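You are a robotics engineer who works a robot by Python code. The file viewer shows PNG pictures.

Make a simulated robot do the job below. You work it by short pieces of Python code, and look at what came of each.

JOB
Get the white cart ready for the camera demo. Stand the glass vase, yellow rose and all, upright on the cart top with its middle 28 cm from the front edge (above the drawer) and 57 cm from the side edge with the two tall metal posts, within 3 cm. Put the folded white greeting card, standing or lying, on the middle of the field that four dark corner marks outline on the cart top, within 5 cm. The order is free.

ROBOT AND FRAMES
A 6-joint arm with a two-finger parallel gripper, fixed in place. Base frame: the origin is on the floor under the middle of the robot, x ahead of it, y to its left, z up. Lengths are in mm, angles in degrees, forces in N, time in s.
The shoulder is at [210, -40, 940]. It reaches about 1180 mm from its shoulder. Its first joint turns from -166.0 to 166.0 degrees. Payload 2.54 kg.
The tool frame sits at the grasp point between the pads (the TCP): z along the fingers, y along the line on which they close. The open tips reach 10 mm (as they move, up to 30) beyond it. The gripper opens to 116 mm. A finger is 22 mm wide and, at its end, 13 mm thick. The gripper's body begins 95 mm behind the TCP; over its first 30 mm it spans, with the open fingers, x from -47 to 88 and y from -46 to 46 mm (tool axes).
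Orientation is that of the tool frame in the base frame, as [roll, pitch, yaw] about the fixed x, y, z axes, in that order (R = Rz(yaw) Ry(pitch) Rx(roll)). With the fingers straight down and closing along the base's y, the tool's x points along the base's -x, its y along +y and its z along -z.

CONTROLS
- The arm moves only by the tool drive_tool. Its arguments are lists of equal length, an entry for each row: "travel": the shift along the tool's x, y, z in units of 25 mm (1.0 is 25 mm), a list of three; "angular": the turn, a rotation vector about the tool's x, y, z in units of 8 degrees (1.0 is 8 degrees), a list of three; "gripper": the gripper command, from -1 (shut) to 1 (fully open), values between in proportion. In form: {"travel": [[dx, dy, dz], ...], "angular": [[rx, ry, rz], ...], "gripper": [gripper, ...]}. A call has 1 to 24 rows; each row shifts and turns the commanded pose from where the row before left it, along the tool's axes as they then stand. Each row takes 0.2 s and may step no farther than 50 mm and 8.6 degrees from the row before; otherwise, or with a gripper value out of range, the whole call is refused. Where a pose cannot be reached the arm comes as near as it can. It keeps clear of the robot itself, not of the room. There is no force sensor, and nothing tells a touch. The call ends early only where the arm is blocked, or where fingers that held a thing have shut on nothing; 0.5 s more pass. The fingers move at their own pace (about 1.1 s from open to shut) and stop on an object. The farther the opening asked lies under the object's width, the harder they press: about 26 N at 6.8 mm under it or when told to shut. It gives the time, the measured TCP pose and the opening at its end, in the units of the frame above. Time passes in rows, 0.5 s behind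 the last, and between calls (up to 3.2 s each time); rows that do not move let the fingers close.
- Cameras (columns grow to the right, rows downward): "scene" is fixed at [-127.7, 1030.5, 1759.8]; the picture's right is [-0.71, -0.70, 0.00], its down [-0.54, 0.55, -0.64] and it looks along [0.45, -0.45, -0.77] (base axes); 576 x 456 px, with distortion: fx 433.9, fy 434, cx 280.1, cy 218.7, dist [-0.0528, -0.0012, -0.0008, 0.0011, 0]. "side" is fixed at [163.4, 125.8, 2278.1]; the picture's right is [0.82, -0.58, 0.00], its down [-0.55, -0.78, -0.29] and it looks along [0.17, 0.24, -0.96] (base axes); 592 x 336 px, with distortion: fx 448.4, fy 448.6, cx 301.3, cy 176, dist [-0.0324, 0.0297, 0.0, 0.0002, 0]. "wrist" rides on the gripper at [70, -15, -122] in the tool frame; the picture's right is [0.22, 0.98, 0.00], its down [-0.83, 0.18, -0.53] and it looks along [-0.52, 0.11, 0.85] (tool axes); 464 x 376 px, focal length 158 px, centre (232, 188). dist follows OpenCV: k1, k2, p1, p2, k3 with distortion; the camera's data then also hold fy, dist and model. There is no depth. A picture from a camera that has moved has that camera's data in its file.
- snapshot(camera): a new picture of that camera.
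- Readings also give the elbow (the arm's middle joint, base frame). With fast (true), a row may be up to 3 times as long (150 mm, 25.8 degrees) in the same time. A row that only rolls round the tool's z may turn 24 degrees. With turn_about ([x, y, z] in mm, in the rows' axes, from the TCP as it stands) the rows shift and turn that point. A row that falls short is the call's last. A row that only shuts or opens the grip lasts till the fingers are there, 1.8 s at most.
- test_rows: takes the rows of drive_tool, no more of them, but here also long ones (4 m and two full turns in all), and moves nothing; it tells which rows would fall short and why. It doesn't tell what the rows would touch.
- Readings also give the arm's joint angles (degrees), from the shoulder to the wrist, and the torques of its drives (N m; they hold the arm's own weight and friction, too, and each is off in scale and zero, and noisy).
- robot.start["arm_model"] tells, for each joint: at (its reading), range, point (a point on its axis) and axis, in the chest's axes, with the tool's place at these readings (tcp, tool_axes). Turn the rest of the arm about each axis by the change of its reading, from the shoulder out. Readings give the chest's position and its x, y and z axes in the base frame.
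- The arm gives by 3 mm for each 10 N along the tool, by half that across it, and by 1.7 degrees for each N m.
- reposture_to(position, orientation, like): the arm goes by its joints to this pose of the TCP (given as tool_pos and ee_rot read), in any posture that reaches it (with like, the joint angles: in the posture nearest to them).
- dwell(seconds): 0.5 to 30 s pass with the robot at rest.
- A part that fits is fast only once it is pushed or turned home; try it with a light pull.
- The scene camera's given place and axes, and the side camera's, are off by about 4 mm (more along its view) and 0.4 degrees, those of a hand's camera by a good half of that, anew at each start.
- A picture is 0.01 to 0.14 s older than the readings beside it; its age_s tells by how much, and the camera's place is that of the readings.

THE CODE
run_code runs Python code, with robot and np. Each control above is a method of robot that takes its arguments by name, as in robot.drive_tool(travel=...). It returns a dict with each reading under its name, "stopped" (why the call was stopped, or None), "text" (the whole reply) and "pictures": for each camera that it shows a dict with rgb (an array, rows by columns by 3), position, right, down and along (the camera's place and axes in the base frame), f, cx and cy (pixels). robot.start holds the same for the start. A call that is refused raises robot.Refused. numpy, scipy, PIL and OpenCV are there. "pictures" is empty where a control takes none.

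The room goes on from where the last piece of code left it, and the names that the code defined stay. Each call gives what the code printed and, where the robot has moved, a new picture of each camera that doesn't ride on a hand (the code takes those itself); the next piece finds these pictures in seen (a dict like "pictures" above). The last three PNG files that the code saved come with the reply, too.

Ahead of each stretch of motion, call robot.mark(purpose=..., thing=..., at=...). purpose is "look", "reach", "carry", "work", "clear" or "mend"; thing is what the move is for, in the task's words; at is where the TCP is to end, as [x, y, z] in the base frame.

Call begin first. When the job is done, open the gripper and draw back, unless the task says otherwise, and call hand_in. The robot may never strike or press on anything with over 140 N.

Request:
begin()

```text
The code runs in /workdir/runs/start0.
clock: 0.0
tool_pos: [44.0, 508.0, 1120.6]
ee_rot: [179.9, 0.0, 180.0]
width: 115.9
joint angles: [-106.8, 9.9, 0.0, 91.7, 0.0, 90.0, 106.8]
joint torques: [1.61, -22.15, -1.05, -16.49, -0.02, -0.12, -0.01]
elbow: [188.7, 34.4, 1377.2]
chest position: [210.4, 1.0, 939.3]
chest axes: [[1.0, 0.0004, -0.0003], [-0.0004, 1.0, -0.0011], [0.0003, 0.0011, 1.0]]
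at 0 s; pictures: scene, side
```

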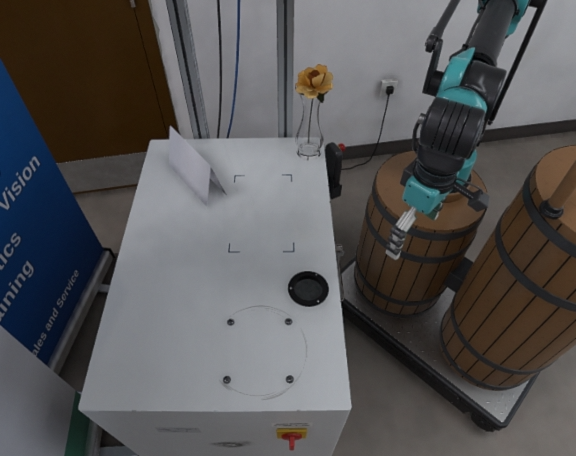

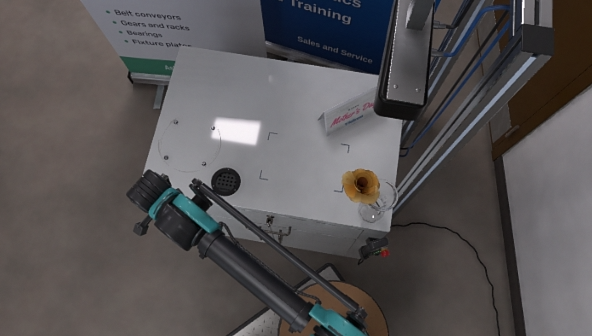

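```python
import cv2, json
from PIL import Image
s=robot.start
for k,v in s.items():
    if k!='pictures': print(k, v)
for c,p in s['pictures'].items():
    print(c,{k:(v if k!='rgb' else v.shape) for k,v in p.items()})
w=robot.snapshot(camera='wrist')
print({k:(v if k!='rgb' else v.shape) for k,v in w['pictures']['wrist'].items()})
def save(p,name,sc=2,box=None):
    im=Image.fromarray(p['rgb'] if isinstance(p,dict) else p)
    if box: im=im.crop(box)
    im.resize((int(im.width*sc),int(im.height*sc)),Image.BICUBIC).save(name)
save(s['pictures']['scene'],'scene.png',2.5);save(s['pictures']['side'],'side.png',2.5);save(w['pictures']['wrist'],'wrist.png',2.5)
```

```text
stopped None
text clock: 0.0
tool_pos: [44.0, 508.0, 1120.6]
ee_rot: [179.9, 0.0, 180.0]
width: 115.9
joint angles: [-106.8, 9.9, 0.0, 91.7, 0.0, 90.0, 106.8]
joint torques: [1.61, -22.15, -1.05, -16.49, -0.02, -0.12, -0.01]
elbow: [188.7, 34.4, 1377.2]
chest position: [210.4, 1.0, 939.3]
chest axes: [[1.0, 0.0004, -0.0003], [-0.0004, 1.0, -0.0011], [0.0003, 0.0011, 1.0]]
clock 0.0
tool_pos [44.0, 508.0, 1120.6]
ee_rot [179.9, 0.0, 180.0]
width 115.9
joint angles [-106.8, 9.9, 0.0, 91.7, 0.0, 90.0, 106.8]
joint torques [1.61, -22.15, -1.05, -16.49, -0.02, -0.12, -0.01]
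elbow [188.7, 34.4, 1377.2]
chest position [210.4, 1.0, 939.3]
chest axes [[1.0, 0.0004, -0.0003], [-0.0004, 1.0, -0.0011], [0.0003, 0.0011, 1.0]]
arm_model {'at': [-106.8, 9.94, 0.0, 91.74, -0.02, 89.96, 106.79], 'range': [[-164.0, 164.0], [-52.0, 84.0], [0.0, 0.0], [28.0, 167.0], [-164.0, 164.0], [-115.0, 115.0], [-172.0, 172.0]], 'point': [[-0.3, -40.8, -159.3], [-0.3, -41.0, 0.7], [-7.0, -19.1, 132.3], [-22.7, 32.1, 439.3], [-136.7, 409.9, 427.7], [-165.6, 505.6, 427.7], [-165.6, 505.7, 362.7]], 'axis': [[0.0003, 0.0011, -1.0], [0.0, 0.0, 0.0], [0.0, 0.0, 0.0], [0.0, 0.0, 0.0], [-0.289, 0.9573, 0.0009], [-0.9573, -0.289, -0.001], [0.0005, 0.0019, -1.0]], 'slides': [False, False, False, False, False, False, False], 'tcp': [-165.5, 506.1, 182.7], 'tool_axes': [[-1.0, -0.0002, -0.0005], [-0.0002, 1.0, 0.0019], [0.0005, 0.0019, -1.0]]}
scene {'position': array([-127.7, 1030.5, 1759.8]), 'right': array([-0.712 , -0.7022,  0.    ]), 'down': array([-0.5421,  0.5496, -0.6357]), 'along': array([ 0.4463, -0.4526, -0.772 ]), 'f': 433.9, 'cx': 280.1, 'cy': 218.7, 'fy': 434.0, 'dist': array([-0.0528, -0.0012, -0.0008,  0.0011,  0.    ]), 'model': 'radial', 'age_s': 0.091, 'rgb': (456, 576, 3)}
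wrist {'position': array([ -26.2,  492. , 1242. ]), 'right': array([-2.163e-01,  9.764e-01,  7.000e-04]), 'down': array([0.8249, 0.1824, 0.535 ]), 'along': array([ 0.5221,  0.1163, -0.8449]), 'f': 158.2, 'cx': 232.0, 'cy': 188.0, 'age_s': 0.08, 'rgb': (376, 464, 3)}
side {'position': array([ 163.4,  125.8, 2278.1]), 'right': array([ 0.817 , -0.5766,  0.    ]), 'down': array([-0.5514, -0.7812, -0.2927]), 'along': array([ 0.1688,  0.2391, -0.9562]), 'f': 448.4, 'cx': 301.3, 'cy': 176.0, 'fy': 448.6, 'dist': array([-0.0324,  0.0297,  0.    ,  0.0002,  0.    ]), 'model': 'radial', 'age_s': 0.072, 'rgb': (336, 592, 3)}
{'position': array([ -26.2,  492. , 1242. ]), 'right': array([-2.163e-01,  9.764e-01,  7.000e-04]), 'down': array([0.8249, 0.1824, 0.535 ]), 'along': array([ 0.5221,  0.1163, -0.8449]), 'f': 158.2, 'cx': 232.0, 'cy': 188.0, 'age_s': 0.08, 'rgb': (376, 464, 3)}
at 0 s; pictures: scene.png, side.png, wrist.png
```

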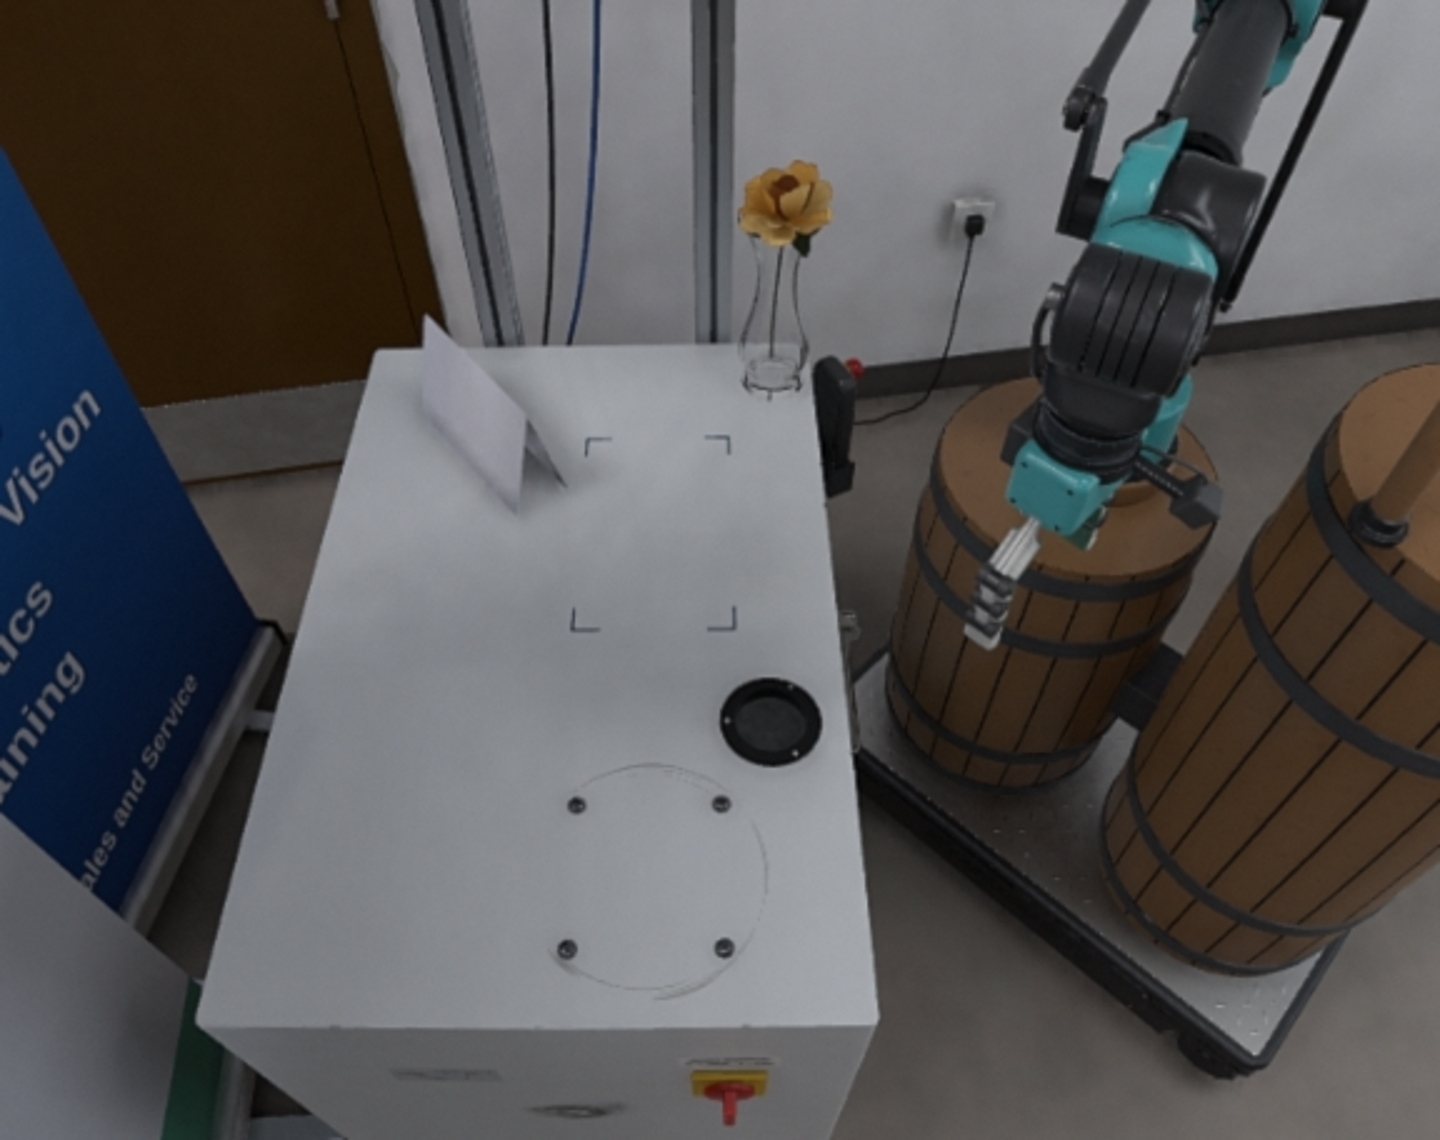

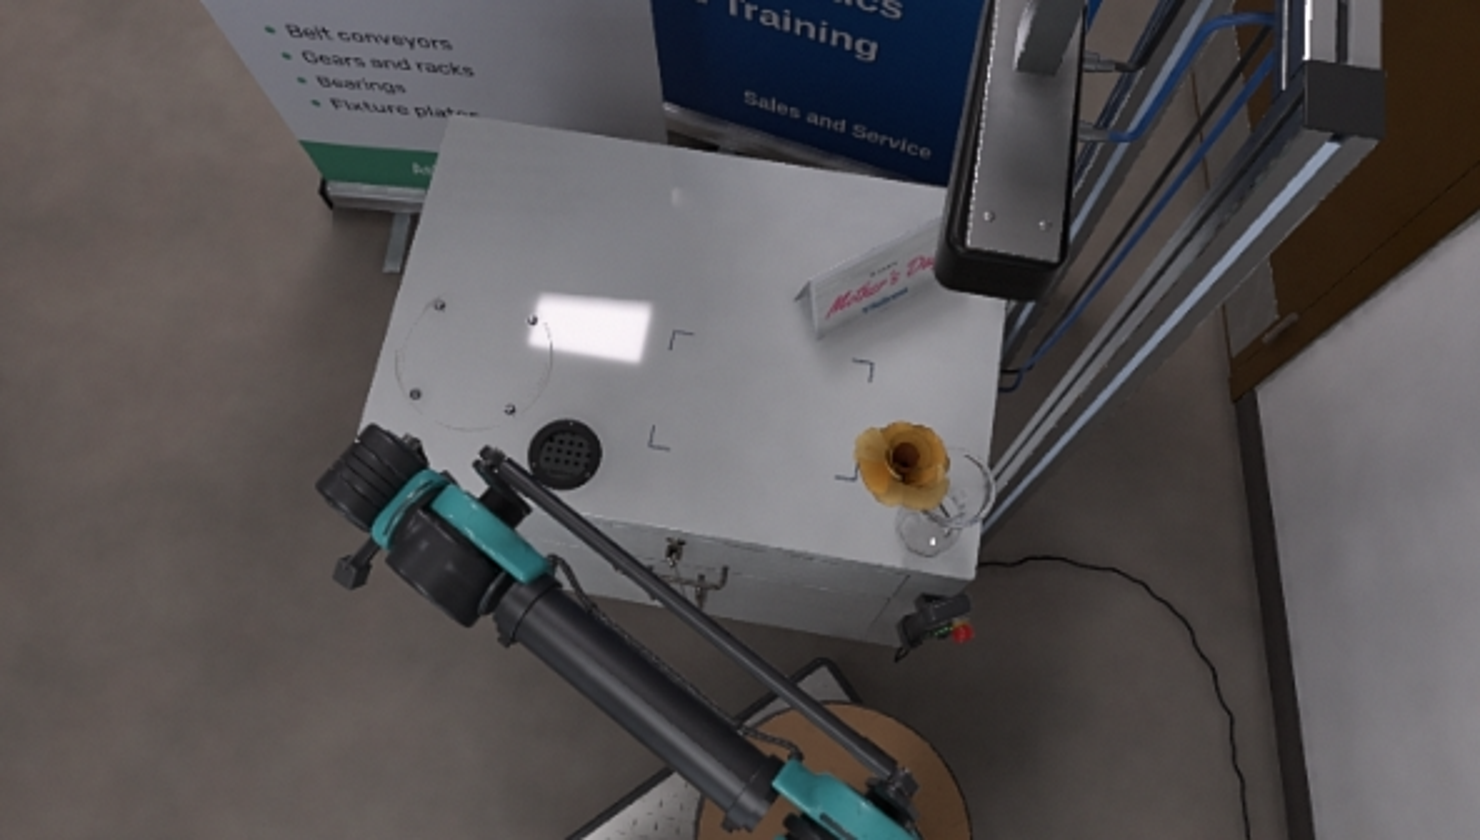

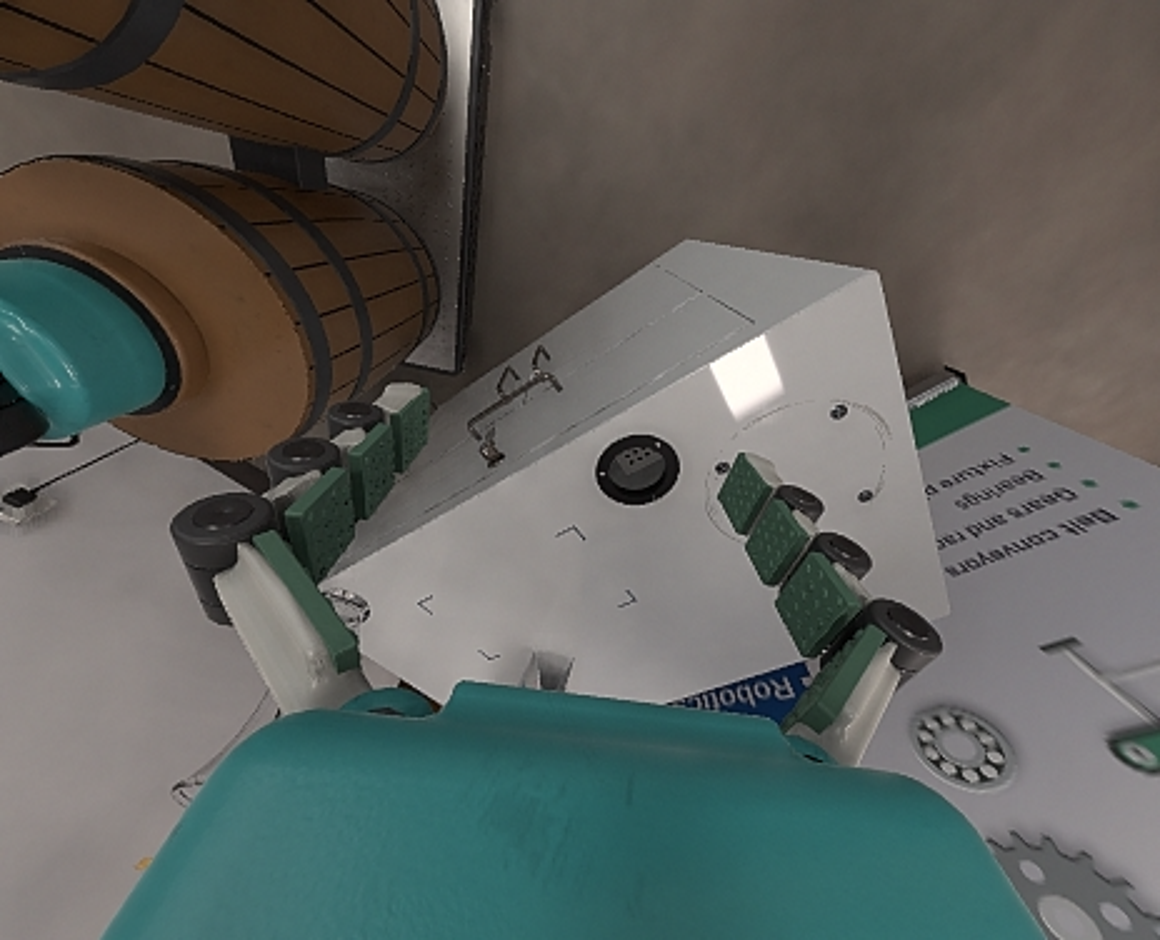

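```python
P0={'scene':s['pictures']['scene'],'side':s['pictures']['side'],'wrist':w['pictures']['wrist']}
def Kd(p):
    K=np.array([[p['f'],0,p['cx']],[0,p.get('fy',p['f']),p['cy']],[0,0,1.]])
    d=np.array(p.get('dist',np.zeros(5)),float)
    return K,d
def Rc(p):
    M=np.array([p['right'],p['down'],p['along']],float)
    U,_,Vt=np.linalg.svd(M); return U@Vt
def ray(p,uv):
    K,d=Kd(p)
    n=cv2.undistortPoints(np.array([[uv]],float),K,d)[0,0]
    v=Rc(p).T@np.array([n[0],n[1],1.]); return np.array(p['position'],float),v/np.linalg.norm(v)
def proj(p,X):
    K,d=Kd(p); X=np.atleast_2d(np.array(X,float))
    Xc=(Rc(p)@(X-p['position']).T).T
    return cv2.projectPoints(Xc,np.zeros(3),np.zeros(3),K,d)[0][:,0]
def onz(p,uv,z):
    o,v=ray(p,uv); return o+v*(z-o[2])/v[2]
def tri(obs):
    A=np.zeros((3,3));b=np.zeros(3)
    for p,uv in obs:
        o,v=ray(p,uv);M=np.eye(3)-np.outer(v,v);A+=M;b+=M@o
    X=np.linalg.solve(A,b)
    return X,[np.round(proj(p,X)[0]-uv,1) for p,uv in obs]
from PIL import ImageDraw
def crop(p,box,sc,name,step=10,pts=None,gain=1.0):
    a=np.clip(p['rgb'].astype(float)*gain,0,255).astype(np.uint8)
    im=Image.fromarray(a).crop(box); im=im.resize((im.width*sc,im.height*sc),Image.BICUBIC)
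    d=ImageDraw.Draw(im)
    for x in range((box[0]+step-1)//step*step,box[2],step):
        X=(x-box[0]+.5)*sc; d.line([(X,0),(X,8)],fill=(255,255,0)); d.text((X+2,8),str(x),fill=(255,0,0))
        for y in range((box[1]+step-1)//step*step,box[3],step):
            Y=(y-box[1]+.5)*sc; d.ellipse([X-1,Y-1,X+1,Y+1],fill=(0,255,0))
    for y in range((box[1]+step-1)//step*step,box[3],step):
        Y=(y-box[1]+.5)*sc; d.line([(0,Y),(8,Y)],fill=(255,255,0)); d.text((10,Y-4),str(y),fill=(255,0,0))
    if pts is not None:
        for u,v in pts:
            X=(u-box[0]+.5)*sc;Y=(v-box[1]+.5)*sc; d.ellipse([X-1.5,Y-1.5,X+1.5,Y+1.5],fill=(255,0,0))
    im.save(name)
f=lambda x,y:((x+.5)/2.5-.5,(y+.5)/2.5-.5)
pairs={'mark_far_left':[(587,439),(872,363),(492,659)],
'mark_far_right':[(729,437),(856,479),(418,604)],
'mark_near_right':[(735,629),(651,446),(577,526)],
'mark_near_left':[(572,630),(674,331),(636,599)],
'grom':[(771,721),(565,454),(637,469)],
'b1':[(576,805),(532,320),None],'b2':[(721,803),(510,409),(722,468)],'b3':[(724,947),(415,394),(839,411)],'b4':[(567,949),(439,304),(866,496)],
'c_front_post':[(806,343),(975,579),None],'c_back_near':[(197,1023),(450,117),(948,612)],'c_front_near':[(878,1023),None,(879,271)]}
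T={}
for k,v in pairs.items():
    obs=[(P0[c],f(*uv)) for c,uv in zip(['scene','side','wrist'],v) if uv]
    X,e=tri(obs);T[k]=X;print(k,X.round(1),e)
crop(P0['scene'],(270,50,360,175),9,'a.png');crop(P0['side'],(325,155,415,240),11,'b.png');crop(P0['scene'],(140,115,250,215),10,'c.png')
```

```text
mark_far_left [607.4 479.3 855.3] [array([-0.7,  0.4]), array([-0.4,  0.3]), array([-0.6,  0.3])]
mark_far_right [491.  360.3 856.5] [array([-1. ,  0.2]), array([-0.4,  0.6]), array([-0.5,  0.2])]
mark_near_right [296.1 555.3 855.9] [array([-1. ,  0.3]), array([-0.8,  0.2]), array([-1.1,  0.2])]
mark_near_left [413.5 671.6 855.2] [array([-0.8,  0.2]), array([-0.3,  0.7]), array([-0.2,  0.4])]
grom [197.2 608.3 857. ] [array([-0.7,  0.1]), array([-0.3,  0.9]), array([0.1, 0.5])]
b1 [263.6 796.8 859. ] [array([-0.6, -0.3]), array([-0.2,  0.4])]
b2 [171.9 703.  858.9] [array([-0.6, -0.3]), array([0.1, 0.7]), array([0.6, 0. ])]
b3 [ 79.2 795.3 858.1] [array([-0.6, -0.2]), array([0.4, 0.5]), array([ 0.9, -0.2])]
b4 [171.7 889.1 858.1] [array([-1.1, -0.3]), array([0.3, 1. ]), array([0.9, 0. ])]
c_front_post [537.4 166.5 857.5] [array([-0.3, -0.1]), array([-0.2,  0.3])]
c_back_near [ 338.1 1141.5  853.6] [array([-0.4, -0.5]), array([0.6, 0.3]), array([ 0.9, -0.2])]
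c_front_near [-49.1 753.4 858.2] [array([-1.3, -1. ]), array([ 0.7, -1.6])]
at 0 s; pictures: a.png, b.png, c.png
```

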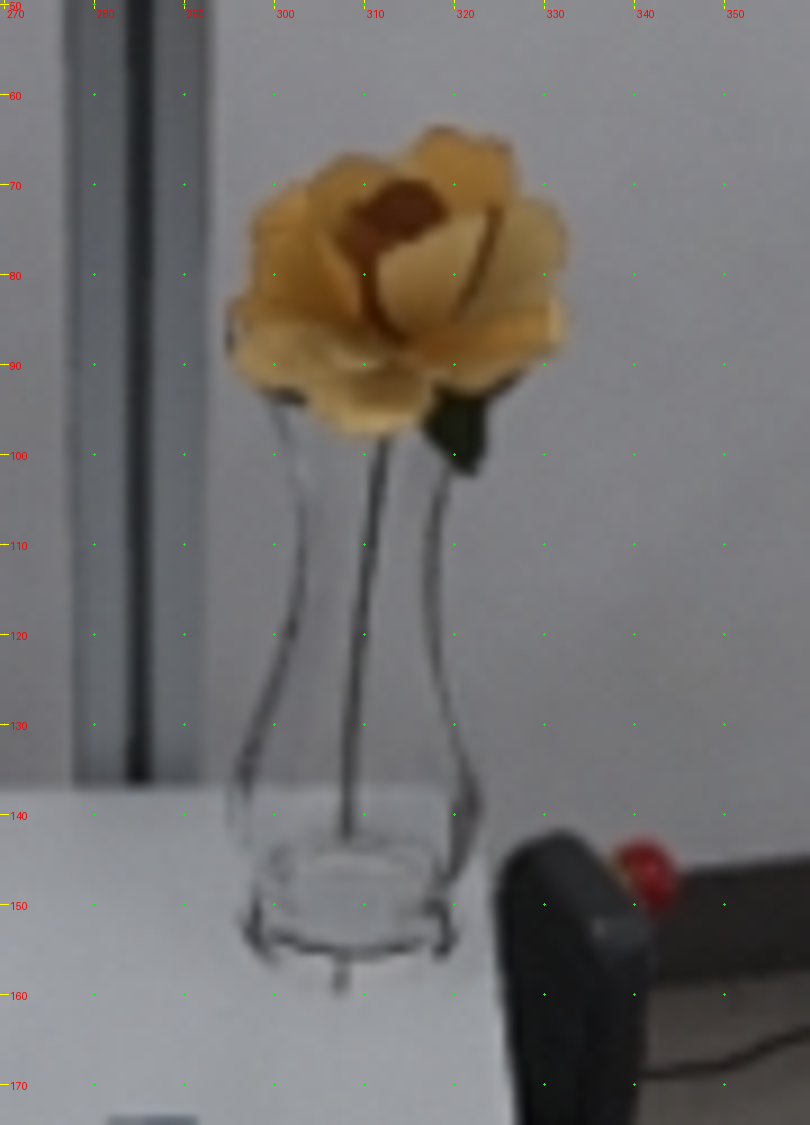

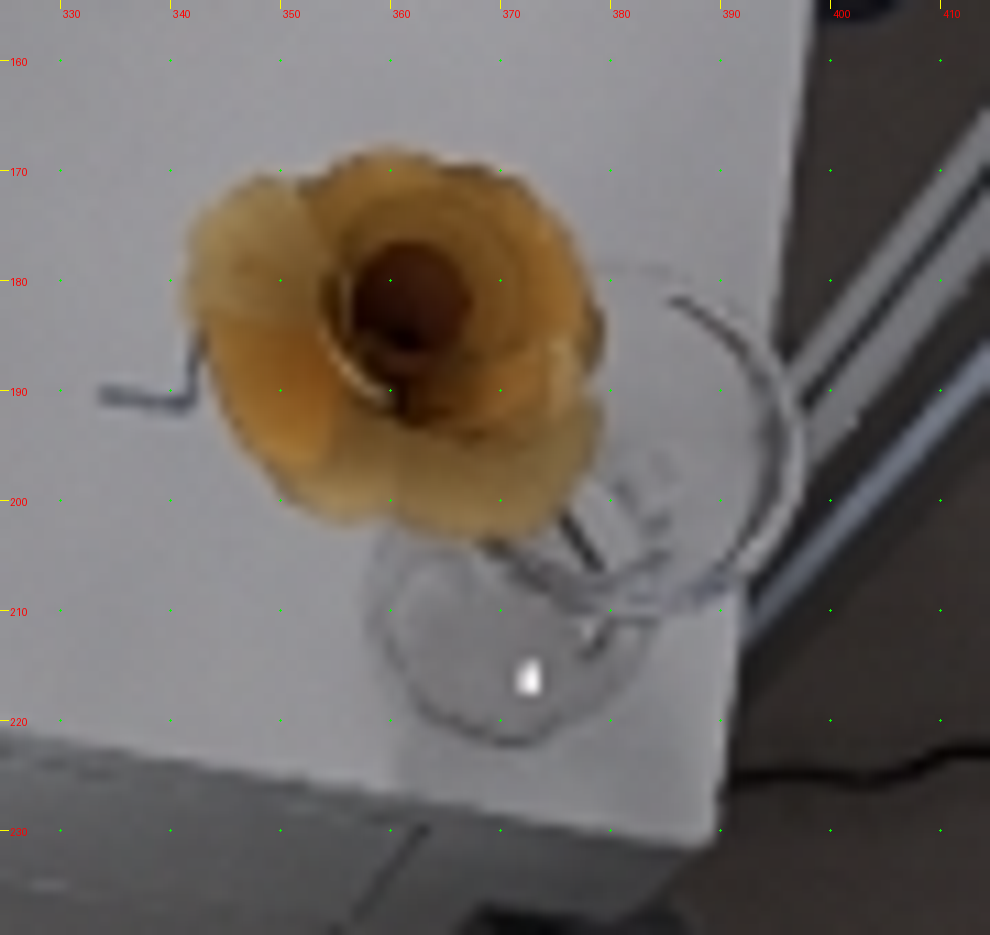

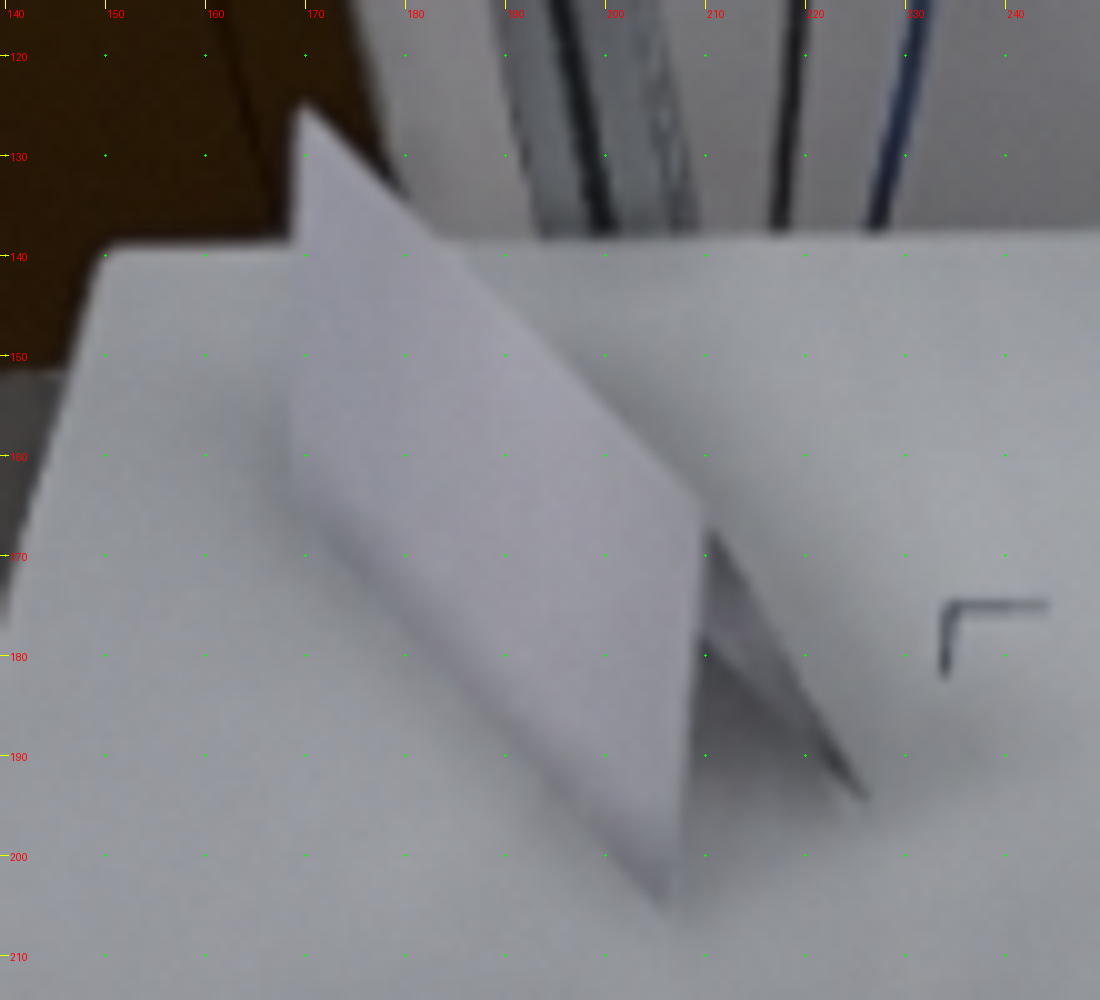

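```python
crop(P0['side'],(305,70,405,155),11,'a.png',gain=1.4);crop(P0['wrist'],(50,215,250,365),6,'b.png',gain=1.3)
sc,sd,wr=P0['scene'],P0['side'],P0['wrist']
Z=856
for n,uv in dict(card_near_left=(206.5,206),card_near_right=(226.5,194.7),card_far_left=(168.5,164),back_post=(150,138.8),vase=(308,152.5)).items(): print(n,onz(sc,uv,Z).round(1))
print(onz(sd,(370,211),Z))
print('rose',tri([(sc,(314.5,72.5)),(sd,(362,181))]))
print('ridge near',tri([(sc,(210,166)),(sd,(323.5,111))]))
crop(P0['side'],(360,0,592,270),4,'c.png',gain=1.5,step=20)
```

```text
card_near_left [572.  611.4 856. ]
card_near_right [564.6 544.5 856. ]
card_far_left [785.9 585.3 856. ]
back_post [924.9 557.6 856. ]
vase [519.5 251.5 856. ]
[527.99555574 256.08548125 856.        ]
rose (array([ 476.48812072,  300.32047364, 1174.59130512]), [array([-0.5, -0.2]), array([-0.2,  0.5])])
ridge near (array([569.63374478, 581.27024681, 990.04725936]), [array([-0.6, -0.3]), array([-0.2,  0.5])])
at 0 s; pictures: a.png, b.png, c.png
```

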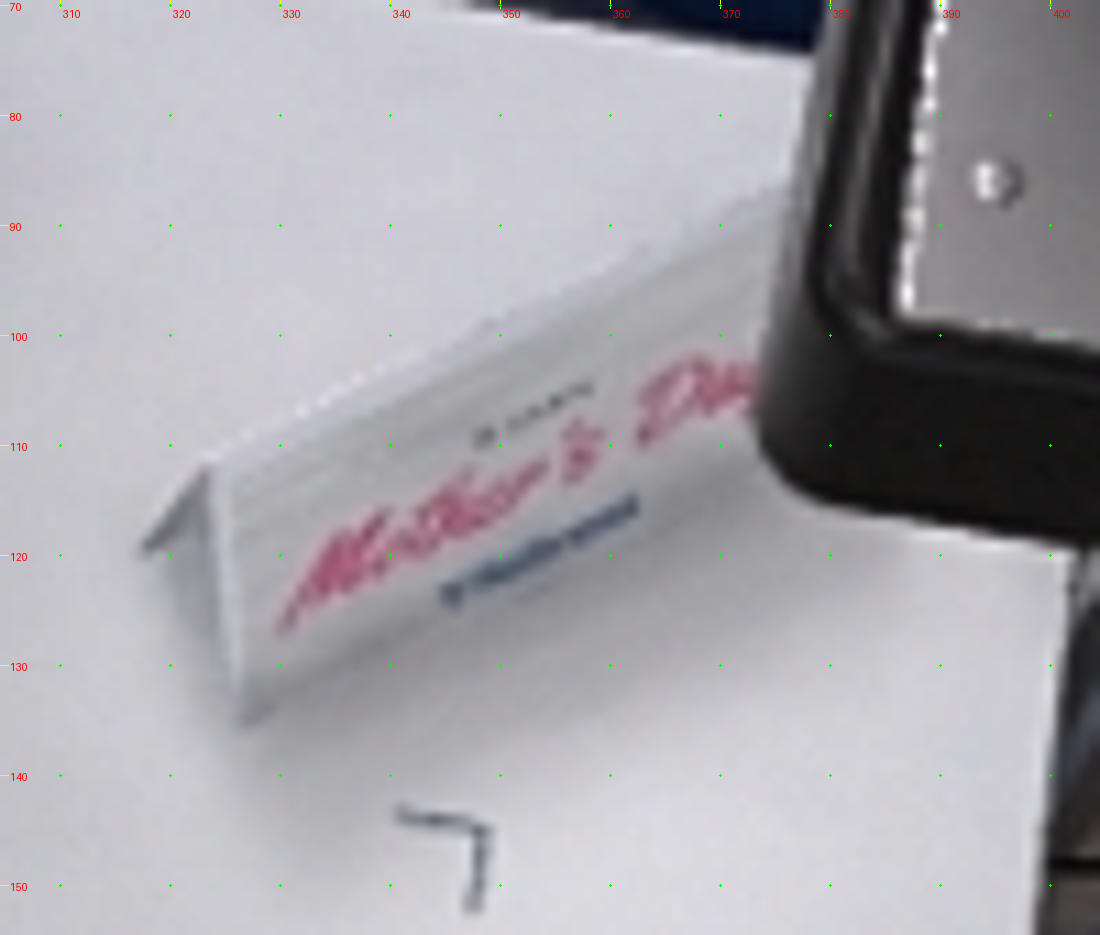

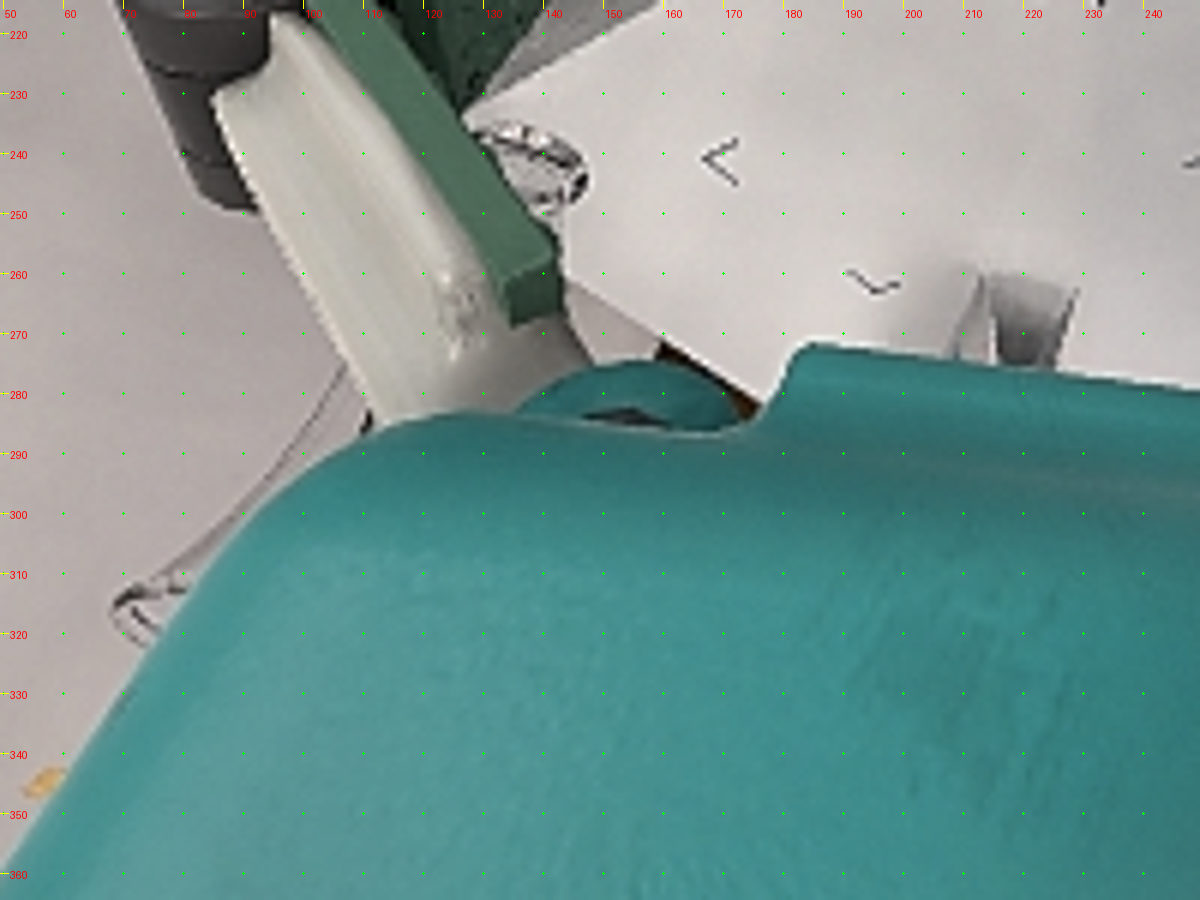

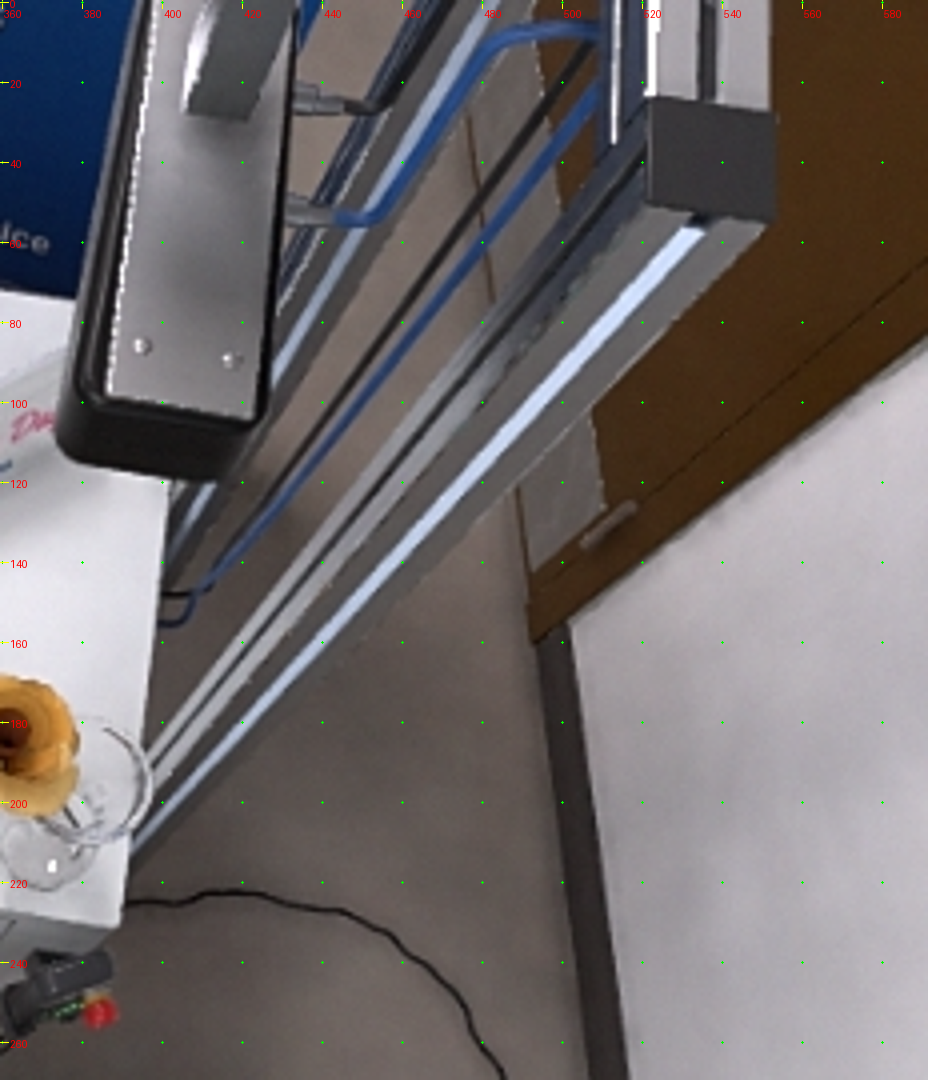

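```python
from scipy.spatial.transform import Rotation as Rot, Slerp
C=np.array([537.4,166.5,856]);U=T['c_front_near']-T['c_front_post'];U[2]=0;print(np.linalg.norm(U));U/=np.linalg.norm(U);V=np.array([U[1],-U[0],0]);print(U,V)
def cart(X): d=np.array(X)-C; return np.round([d@U,d@V,X[2]],1)
for k in T: print(k,cart(T[k]))
R0=Rot.from_euler('xyz',s['ee_rot'],degrees=True).as_matrix();p0=np.array(s['tool_pos'])
X,e=tri([(sc,f(1198,500)),(sd,f(351,571))]);print('stalk',X,e,R0.T@(X-p0))
X,e=tri([(sc,(341,146.5)),(sd,(384.6,253))]);print('estop',X,e,cart(X))
X,e=tri([(sc,(332,143)),(sd,(385,240))]);print('pend',X,e,cart(X))
print('wristcam',proj(sc,wr['position']),proj(sd,wr['position']))
print('posts',cart(onz(sc,(278,137),Z)),cart(onz(sc,(292,137),Z)),cart(onz(sc,(193,138),Z)),cart(onz(sc,(206,138),Z)))
for z in (1500,1600,1700,1750,1800): print(z,cart(onz(sd,(522,50),z)),cart(onz(sd,(552,54),z)),cart(onz(sd,(376,114),z)),cart(onz(sd,(412,119),z)))
crop(sc,(370,90,510,275),6,'a.png',gain=1.5,pts=proj(sc,[wr['position'],p0,p0+[0,0,95],p0+[0,0,245]]))
crop(sd,(115,160,245,270),8,'b.png',gain=1.5,pts=proj(sd,[wr['position'],p0,p0+[0,0,95],p0+[0,0,245]]))
for z in (856,870,900,940,980,1020,1060,1100,1120): print(z,proj(sc,[523,254,z]).round(1),proj(sd,[523,254,z]).round(1),proj(wr,[523,254,z]).round(1))
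crop(sc,(285,80,335,170),12,'c.png',gain=1.5,step=5)
```

```text
829.6589841690918
[-0.70690983  0.70730368  0.        ] [0.70730368 0.70690983 0.        ]
mark_far_left [171.8 270.6 855.3]
mark_far_right [169.9 104.2 856.5]
mark_near_right [445.6 104.1 855.9]
mark_near_left [444.9 269.4 855.2]
grom [553.   71.7 857. ]
b1 [639.4 251.8 859. ]
b2 [637.9 120.7 858.9]
b3 [768.7 120.5 858.1]
b4 [769.6 252.1 858.1]
c_front_post [  0.    0.  857.5]
c_back_near [830.5 548.2 853.6]
c_front_near [829.7   0.  858.2]
stalk [ -32.78788661  491.92752222 1259.93612812] [array([-0.2, -0.1]), array([-0.1,  0.1])] [  76.78788661  -15.82926601 -139.36396765]
estop [490.41383138 121.76749111 818.17625354] [array([-0.2, -0.1]), array([-0.1,  0.2])] [  1.6 -64.9 818.2]
pend [509.12739776 152.57030568 842.01399503] [array([-1.1, -0.5]), array([-0.6,  1. ])] [ 10.1 -29.8 842. ]
wristcam [[471.04318939 204.99439341]] [[145.05025922 227.97826914]]
posts [ -1.4 139.9 856. ] [ -1.1  95.1 856. ] [8.000e-01 4.121e+02 8.560e+02] [  1.3 370.3 856. ]
1500 [-114.2  276.3 1500. ] [-173.7  277.5 1500. ] [ 157.4   86.7 1500. ] [  88.9   88.2 1500. ]
1600 [ -69.2  203.1 1600. ] [-121.1  204.2 1600. ] [ 167.4   37.9 1600. ] [ 107.7   39.2 1600. ]
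1700 [ -24.3  129.9 1700. ] [ -68.5  130.8 1700. ] [ 177.5  -11.  1700. ] [ 126.6   -9.9 1700. ]
1750 [  -1.8   93.3 1750. ] [ -42.2   94.1 1750. ] [ 182.5  -35.4 1750. ] [ 136.   -34.4 1750. ]
1800 [  20.7   56.7 1800. ] [ -15.9   57.5 1800. ] [ 187.5  -59.8 1800. ] [ 145.5  -58.9 1800. ]
856 [[306.6 152.3]] [[369.2 212.4]] [[137.  242.9]]
870 [[306.8 148.9]] [[369.8 211.4]] [[135.  246.1]]
900 [[307.3 141.4]] [[371.2 209.4]] [[130.6 253.4]]
940 [[308.  130.9]] [[373.2 206.5]] [[123.9 264.3]]
980 [[308.6 119.9]] [[375.2 203.4]] [[116.3 276.7]]
1020 [[309.4 108.4]] [[377.4 200.2]] [[107.6 291. ]]
1060 [[310.1  96.3]] [[379.7 196.7]] [[ 97.4 307.7]]
1100 [[310.9  83.6]] [[382.2 193.1]] [[ 85.4 327.3]]
1120 [[311.3  77. ]] [[383.5 191.2]] [[ 78.6 338.4]]
at 0 s; pictures: a.png, b.png, c.png
```

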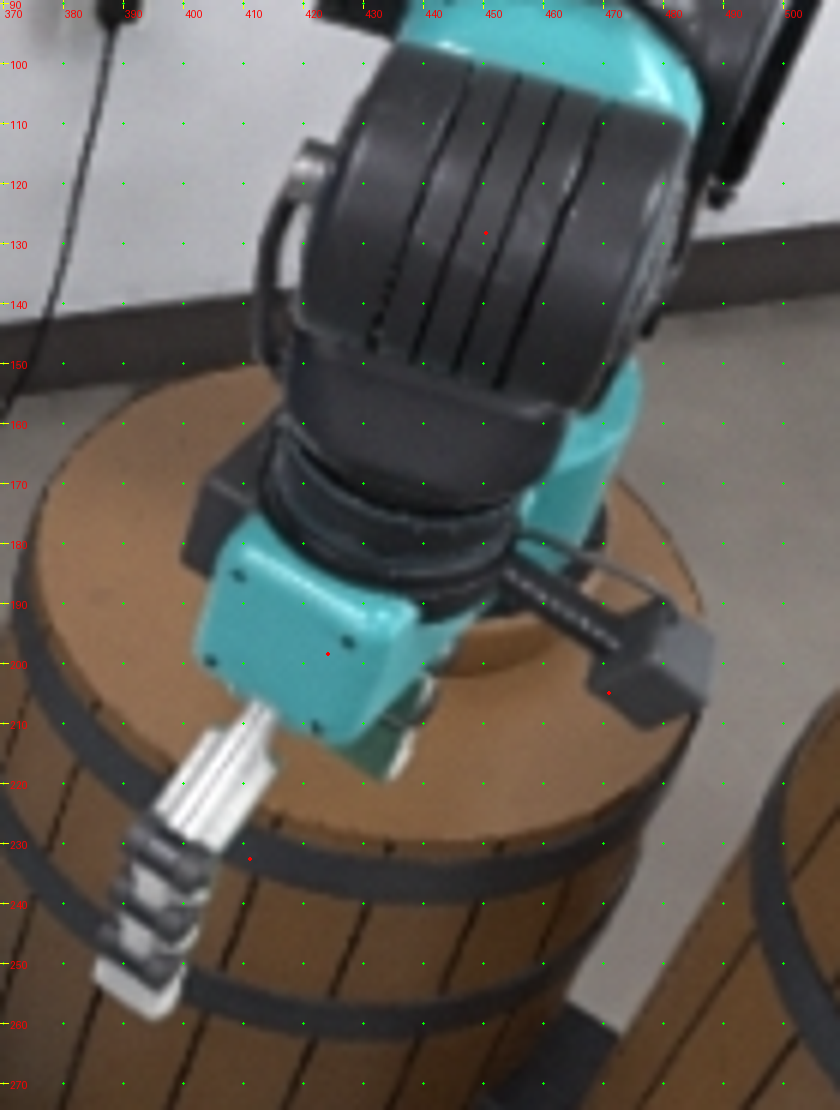

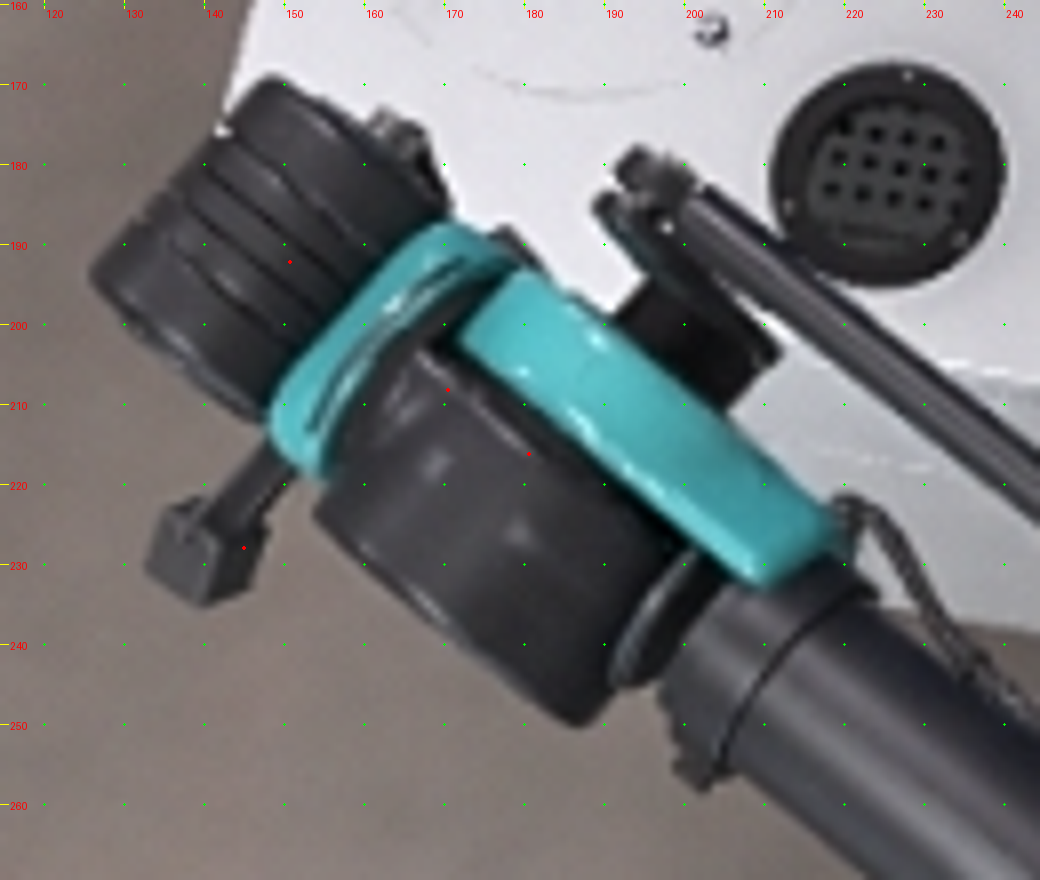

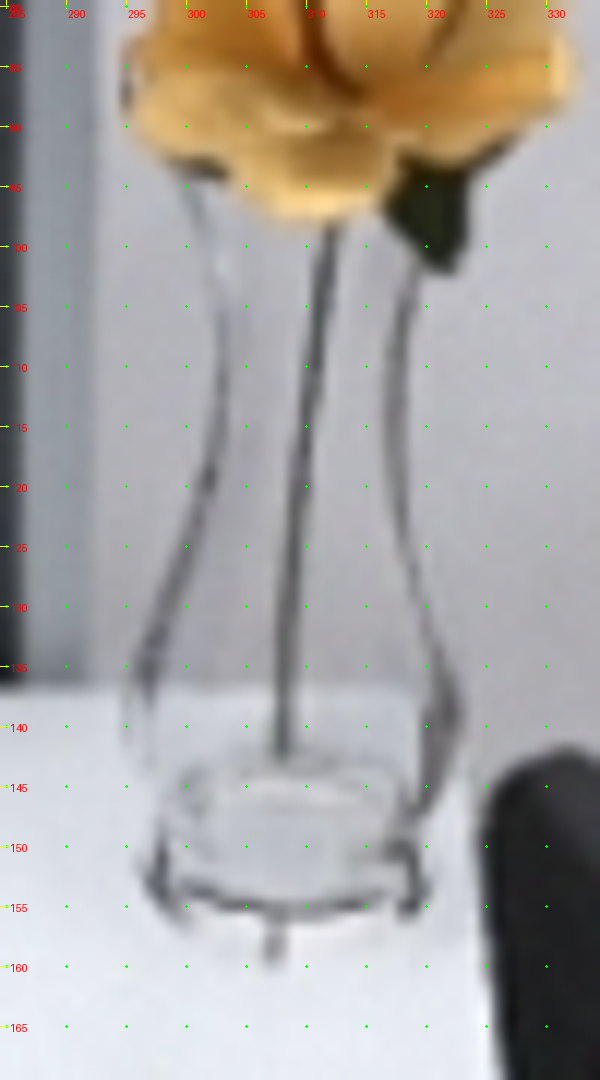

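```python
for z in (1060,1080,1100,1120,1140):
    X=onz(sc,(321.5,102),z);print('leaf',X.round(0),proj(sd,X).round(0))
# pads in the tool frame
def ontool_y(p,uv,y,R,pos):
    o,v=ray(p,uv);o=R.T@(o-pos);v=R.T@v;return (o+v*(y-o[1])/v[1]).round(1)
for uv in [(742,453),(716,496),(735,532),(775,498),(745,545),(766,583),(812,553),(776,602),(803,655)]: print(ontool_y(wr,f(*uv),58,R0,p0))
def Rside(yaw,pitch):
    y_,p_=np.radians([yaw,pitch]);z=np.array([np.cos(y_)*np.cos(p_),np.sin(y_)*np.cos(p_),-np.sin(p_)]);y=np.array([-np.sin(y_),np.cos(y_),0]);return np.column_stack([np.cross(y,z),y,z])
SH=np.array([210.1,-40,940])
def ik(p,R):
    W=p-245*R[:,2];d=W-SH;ph=np.arctan2(d[1],d[0]);r=np.hypot(d[0],d[1]);D=np.hypot(r,d[2])
    a=np.arccos(np.clip((445.2**2+D*D-494.7**2)/(2*445.2*D),-1,1))+np.arctan2(d[2],r)
    e=445.2*np.array([np.cos(a),np.sin(a)]);fa=np.arctan2(d[2]-e[1],r-e[0])+np.radians(1.34)
    h=np.array([np.cos(ph),np.sin(ph),0]);F=h*np.cos(fa)+np.array([0,0,np.sin(fa)]);L=np.array([-h[1],h[0],0]);Dn=np.cross(L,F)
    z=R[:,2];j6=np.arccos(z@F);j5=np.arctan2(z@L,z@Dn)
    A=Rot.from_rotvec(F*j5).as_matrix()@Rot.from_rotvec(L*j6).as_matrix();x0=A@Dn
    j7=np.arctan2(np.cross(x0,R[:,0])@z,x0@R[:,0])
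    return np.degrees([-ph,np.pi/2-a,np.pi/2-fa,j5,j6,j7]).round(0),W.round(0),(SH+h*e[0]+[0,0,e[1]]).round(0)
print(ik(p0,R0))
def bez(P,t):
    P=[np.array(x,float) for x in P]
    while len(P)>1: P=[a*(1-t)+b*t for a,b in zip(P[:-1],P[1:])]
    return P[0]
def sm(t,a=0,b=1):
    t=np.clip((t-a)/(b-a),0,1);return t*t*(3-2*t)
def sample(fn,vmax=40,wmax=7,ramp=3,ramp_end=None):
    # fn(t)->(p,R,g); rows evenly paced with soft start and stop
    ramp_end=ramp if ramp_end is None else ramp_end
    ts=np.linspace(0,1,400);Q=[fn(t) for t in ts]
    c=np.r_[0,np.cumsum([max(np.linalg.norm(b[0]-a[0])/vmax,np.degrees(Rot.from_matrix(a[1].T@b[1]).magnitude())/wmax,1e-9) for a,b in zip(Q[:-1],Q[1:])])]
    n=1
    while True:
        wv=np.array([min(1,(i+1)/(ramp+1),(n-i)/(ramp_end+1)) for i in range(n)])
        if wv.sum()>=c[-1]:break
        n+=1
    return [fn(t) for t in np.interp(np.cumsum(wv)/wv.sum()*c[-1],c,ts)]
cur={'p':p0.copy(),'R':R0.copy()}
def rows(poses,st=None):
    p,R=st or (cur['p'],cur['R']);tr=[];an=[];g=[]
    for q,Q,gg in poses:
        tr.append((R.T@(q-p)/25).tolist());an.append((Rot.from_matrix(R.T@Q).as_rotvec(degrees=True)/8).tolist());g.append(float(gg));p,R=q,Q
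    return dict(travel=tr,angular=an,gripper=g)
def go(poses):
    r=robot.drive_tool(**rows(poses));print(r['text'])
    mp=np.array(r['tool_pos']);mR=Rot.from_euler('xyz',r['ee_rot'],degrees=True).as_matrix()
    print('err',(mp-poses[-1][0]).round(1),Rot.from_matrix(mR@poses[-1][1].T).as_rotvec(degrees=True).round(2))
    if r['stopped']: cur.update(p=mp,R=mR)
    else: cur.update(p=poses[-1][0].copy(),R=poses[-1][1].copy())
    cur.update(mp=mp,mR=mR);return r
def slerp(A,B,t): return A@Rot.from_rotvec(Rot.from_matrix(A.T@B).as_rotvec()*t).as_matrix()
G=np.array([523,253,1008.]);Rg=Rside(8,12);pre=G-120*Rg[:,2]
path1=sample(lambda t:(bez([p0,[200,380,1100],pre-90*Rg[:,2],pre],t),slerp(R0,Rg,min(1,t/0.9)),1),vmax=42,wmax=7)
for q,Q,g in path1: print(q.round(0),*ik(q,Q))
print(robot.test_rows(**rows(path1))['text'])
VT=C+570*U+280*V;print(VT)
Rp=Rside(45,12);Pp=np.array([VT[0],VT[1],1008])
seq=[(pre,Rg,1),(G,Rg,1),(G+[0,0,40],Rg,1),(Pp+[0,0,40],Rp,1),(Pp,Rp,1),(Pp-120*Rp[:,2],Rp,1)]
for q,Q,g in seq: print(q.round(0),*ik(q,Q))
print(robot.test_rows(**rows(seq))['text'])
```

```text
leaf [ 484.  252. 1060.] [[369. 205.]]
leaf [ 466.  274. 1080.] [[360. 201.]]
leaf [ 449.  296. 1100.] [[351. 196.]]
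leaf [ 431.  319. 1120.] [[342. 191.]]
leaf [ 414.  341. 1140.] [[332. 186.]]
[12.2 58.   5.7]
[-10.1  58.    8.6]
[ -9.4  58.  -14. ]
[ 12.7  58.  -23.1]
[ -7.9  58.  -22.3]
[ -7.2  58.  -39.4]
[ 12.4  58.  -46.6]
[ -7.1  58.  -46.5]
[ -7.1  58.  -62.6]
(array([-107.,   10.,   90.,   -0.,   90.,  107.]), array([  44.,  508., 1366.]), array([ 188.,   34., 1378.]))
[  52.  502. 1120.] [-107.    9.   90.   -1.   90.  107.] [  46.  501. 1364.] [ 189.   28. 1380.]
[  67.  489. 1117.] [-107.    7.   91.   -4.   90.  107.] [  49.  487. 1362.] [ 193.   14. 1382.]
[  89.  469. 1114.] [-107.    5.   92.   -8.   90.  107.] [  53.  466. 1356.] [ 199.   -6. 1384.]
[ 119.  443. 1108.] [-108.    1.   93.  -14.   90.  107.] [  58.  437. 1345.] [ 208.  -33. 1385.]
[ 148.  416. 1102.] [-108.   -3.   95.  -20.   90.  107.] [  63.  408. 1332.] [ 216.  -59. 1385.]
[ 177.  389. 1096.] [-109.   -6.   97.  -26.   90.  108.] [  68.  378. 1315.] [ 226.  -86. 1383.]
[ 206.  361. 1088.] [-109.  -10.   98.  -32.   90.  109.] [  74.  349. 1294.] [ 235. -111. 1379.]
[ 234.  335. 1081.] [-110.  -13.  101.  -38.   90.  110.] [  80.  319. 1270.] [ 245. -136. 1373.]
[ 262.  310. 1073.] [-110.  -16.  103.  -44.   91.  111.] [  87.  291. 1243.] [ 254. -158. 1367.]
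[ 289.  288. 1065.] [-111.  -19.  106.  -51.   91.  113.] [  95.  266. 1214.] [ 261. -176. 1361.]
[ 315.  269. 1058.] [-110.  -21.  109.  -57.   91.  114.] [ 105.  244. 1183.] [ 266. -191. 1355.]
[ 339.  254. 1051.] [-109.  -22.  113.  -63.   91.  116.] [ 117.  226. 1150.] [ 267. -201. 1351.]
[ 362.  243. 1044.] [-108.  -23.  117.  -70.   91.  119.] [ 130.  212. 1117.] [ 262. -204. 1351.]
[ 379.  238. 1040.] [-106.  -22.  121.  -75.   90.  121.] [ 141.  205. 1092.] [ 255. -200. 1353.]
[ 397.  236. 1035.] [-102.  -22.  121.  -78.   87.  121.] [ 160.  203. 1086.] [ 245. -206. 1352.]
[ 407.  237. 1033.] [-99. -22. 121. -79.  85. 121.] [ 169.  203. 1084.] [ 238. -207. 1352.]
every row is in reach
[332.50642619 767.59784845 856.        ]
[ 407.  237. 1033.] [-99. -22. 121. -79.  85. 121.] [ 169.  203. 1084.] [ 238. -207. 1352.]
[ 523.  253. 1008.] [-74. -15. 128. -95.  64. 126.] [ 286.  220. 1059.] [ 178. -149. 1370.]
[ 523.  253. 1048.] [-74. -20. 120. -92.  63. 118.] [ 286.  220. 1099.] [ 168. -184. 1359.]
[ 333.  768. 1048.] [-94.  27. 117. -98.  48. 116.] [ 163.  598. 1099.] [ 195.  165. 1335.]
[ 333.  768. 1008.] [ -94.   30.  121. -102.   49.  121.] [ 163.  598. 1059.] [ 194.  182. 1325.]
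[ 250.  685. 1033.] [-103.   21.  122.  -97.   57.  121.] [  80.  515. 1084.] [ 174.  113. 1356.]
every row is in reach
at 0 s; pictures: scene, side
```

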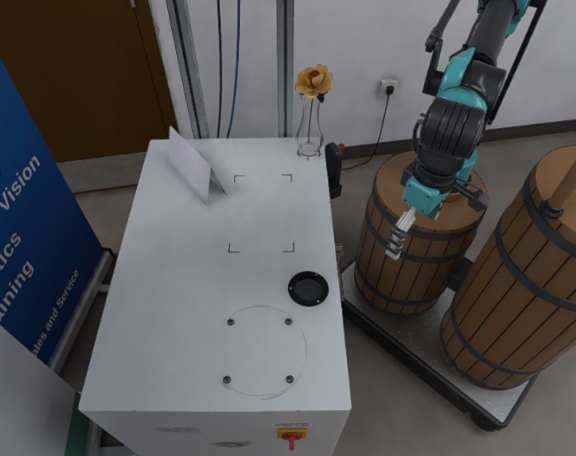

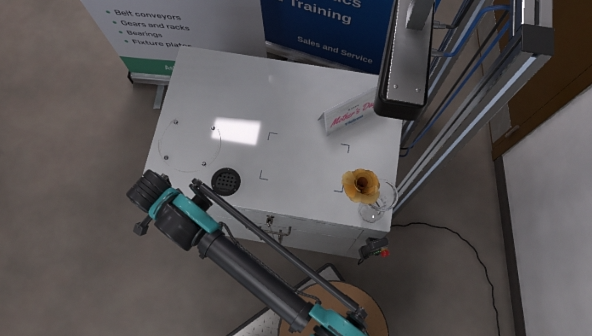

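```python
robot.mark(purpose='reach',thing='glass vase',at=G.tolist())
r=go(path1)
w1=robot.snapshot(camera='wrist')['pictures']['wrist']
pts=[[523,253,z] for z in (856,910,960,1008,1050,1100)]
crop(w1,(0,0,464,376),3,'a.png',step=40,pts=proj(w1,pts))
```

```text
clock: 4.2
tool_pos: [407.4, 236.3, 1034.7]
ee_rot: [179.3, 77.8, -172.7]
width: 115.9
joint angles: [-99.4, -17.6, 0.0, 134.7, -77.9, 91.4, 90.4]
joint torques: [1.74, -3.43, -0.91, -12.31, -1.76, -0.14, -0.04]
elbow: [231.8, -172.7, 1366.0]
joints allow a turn about the tool's z of: [80.0, -260.0]
chest position: [210.9, 0.3, 939.1]
chest axes: [[1.0, 0.0, -0.0005], [0.0, 1.0, 0.0], [0.0005, 0.0, 1.0]]
err [ 0.6 -0.4  1.8] [ 0.12  0.22 -0.02]
at 4 s; pictures: scene, side, a.png
```

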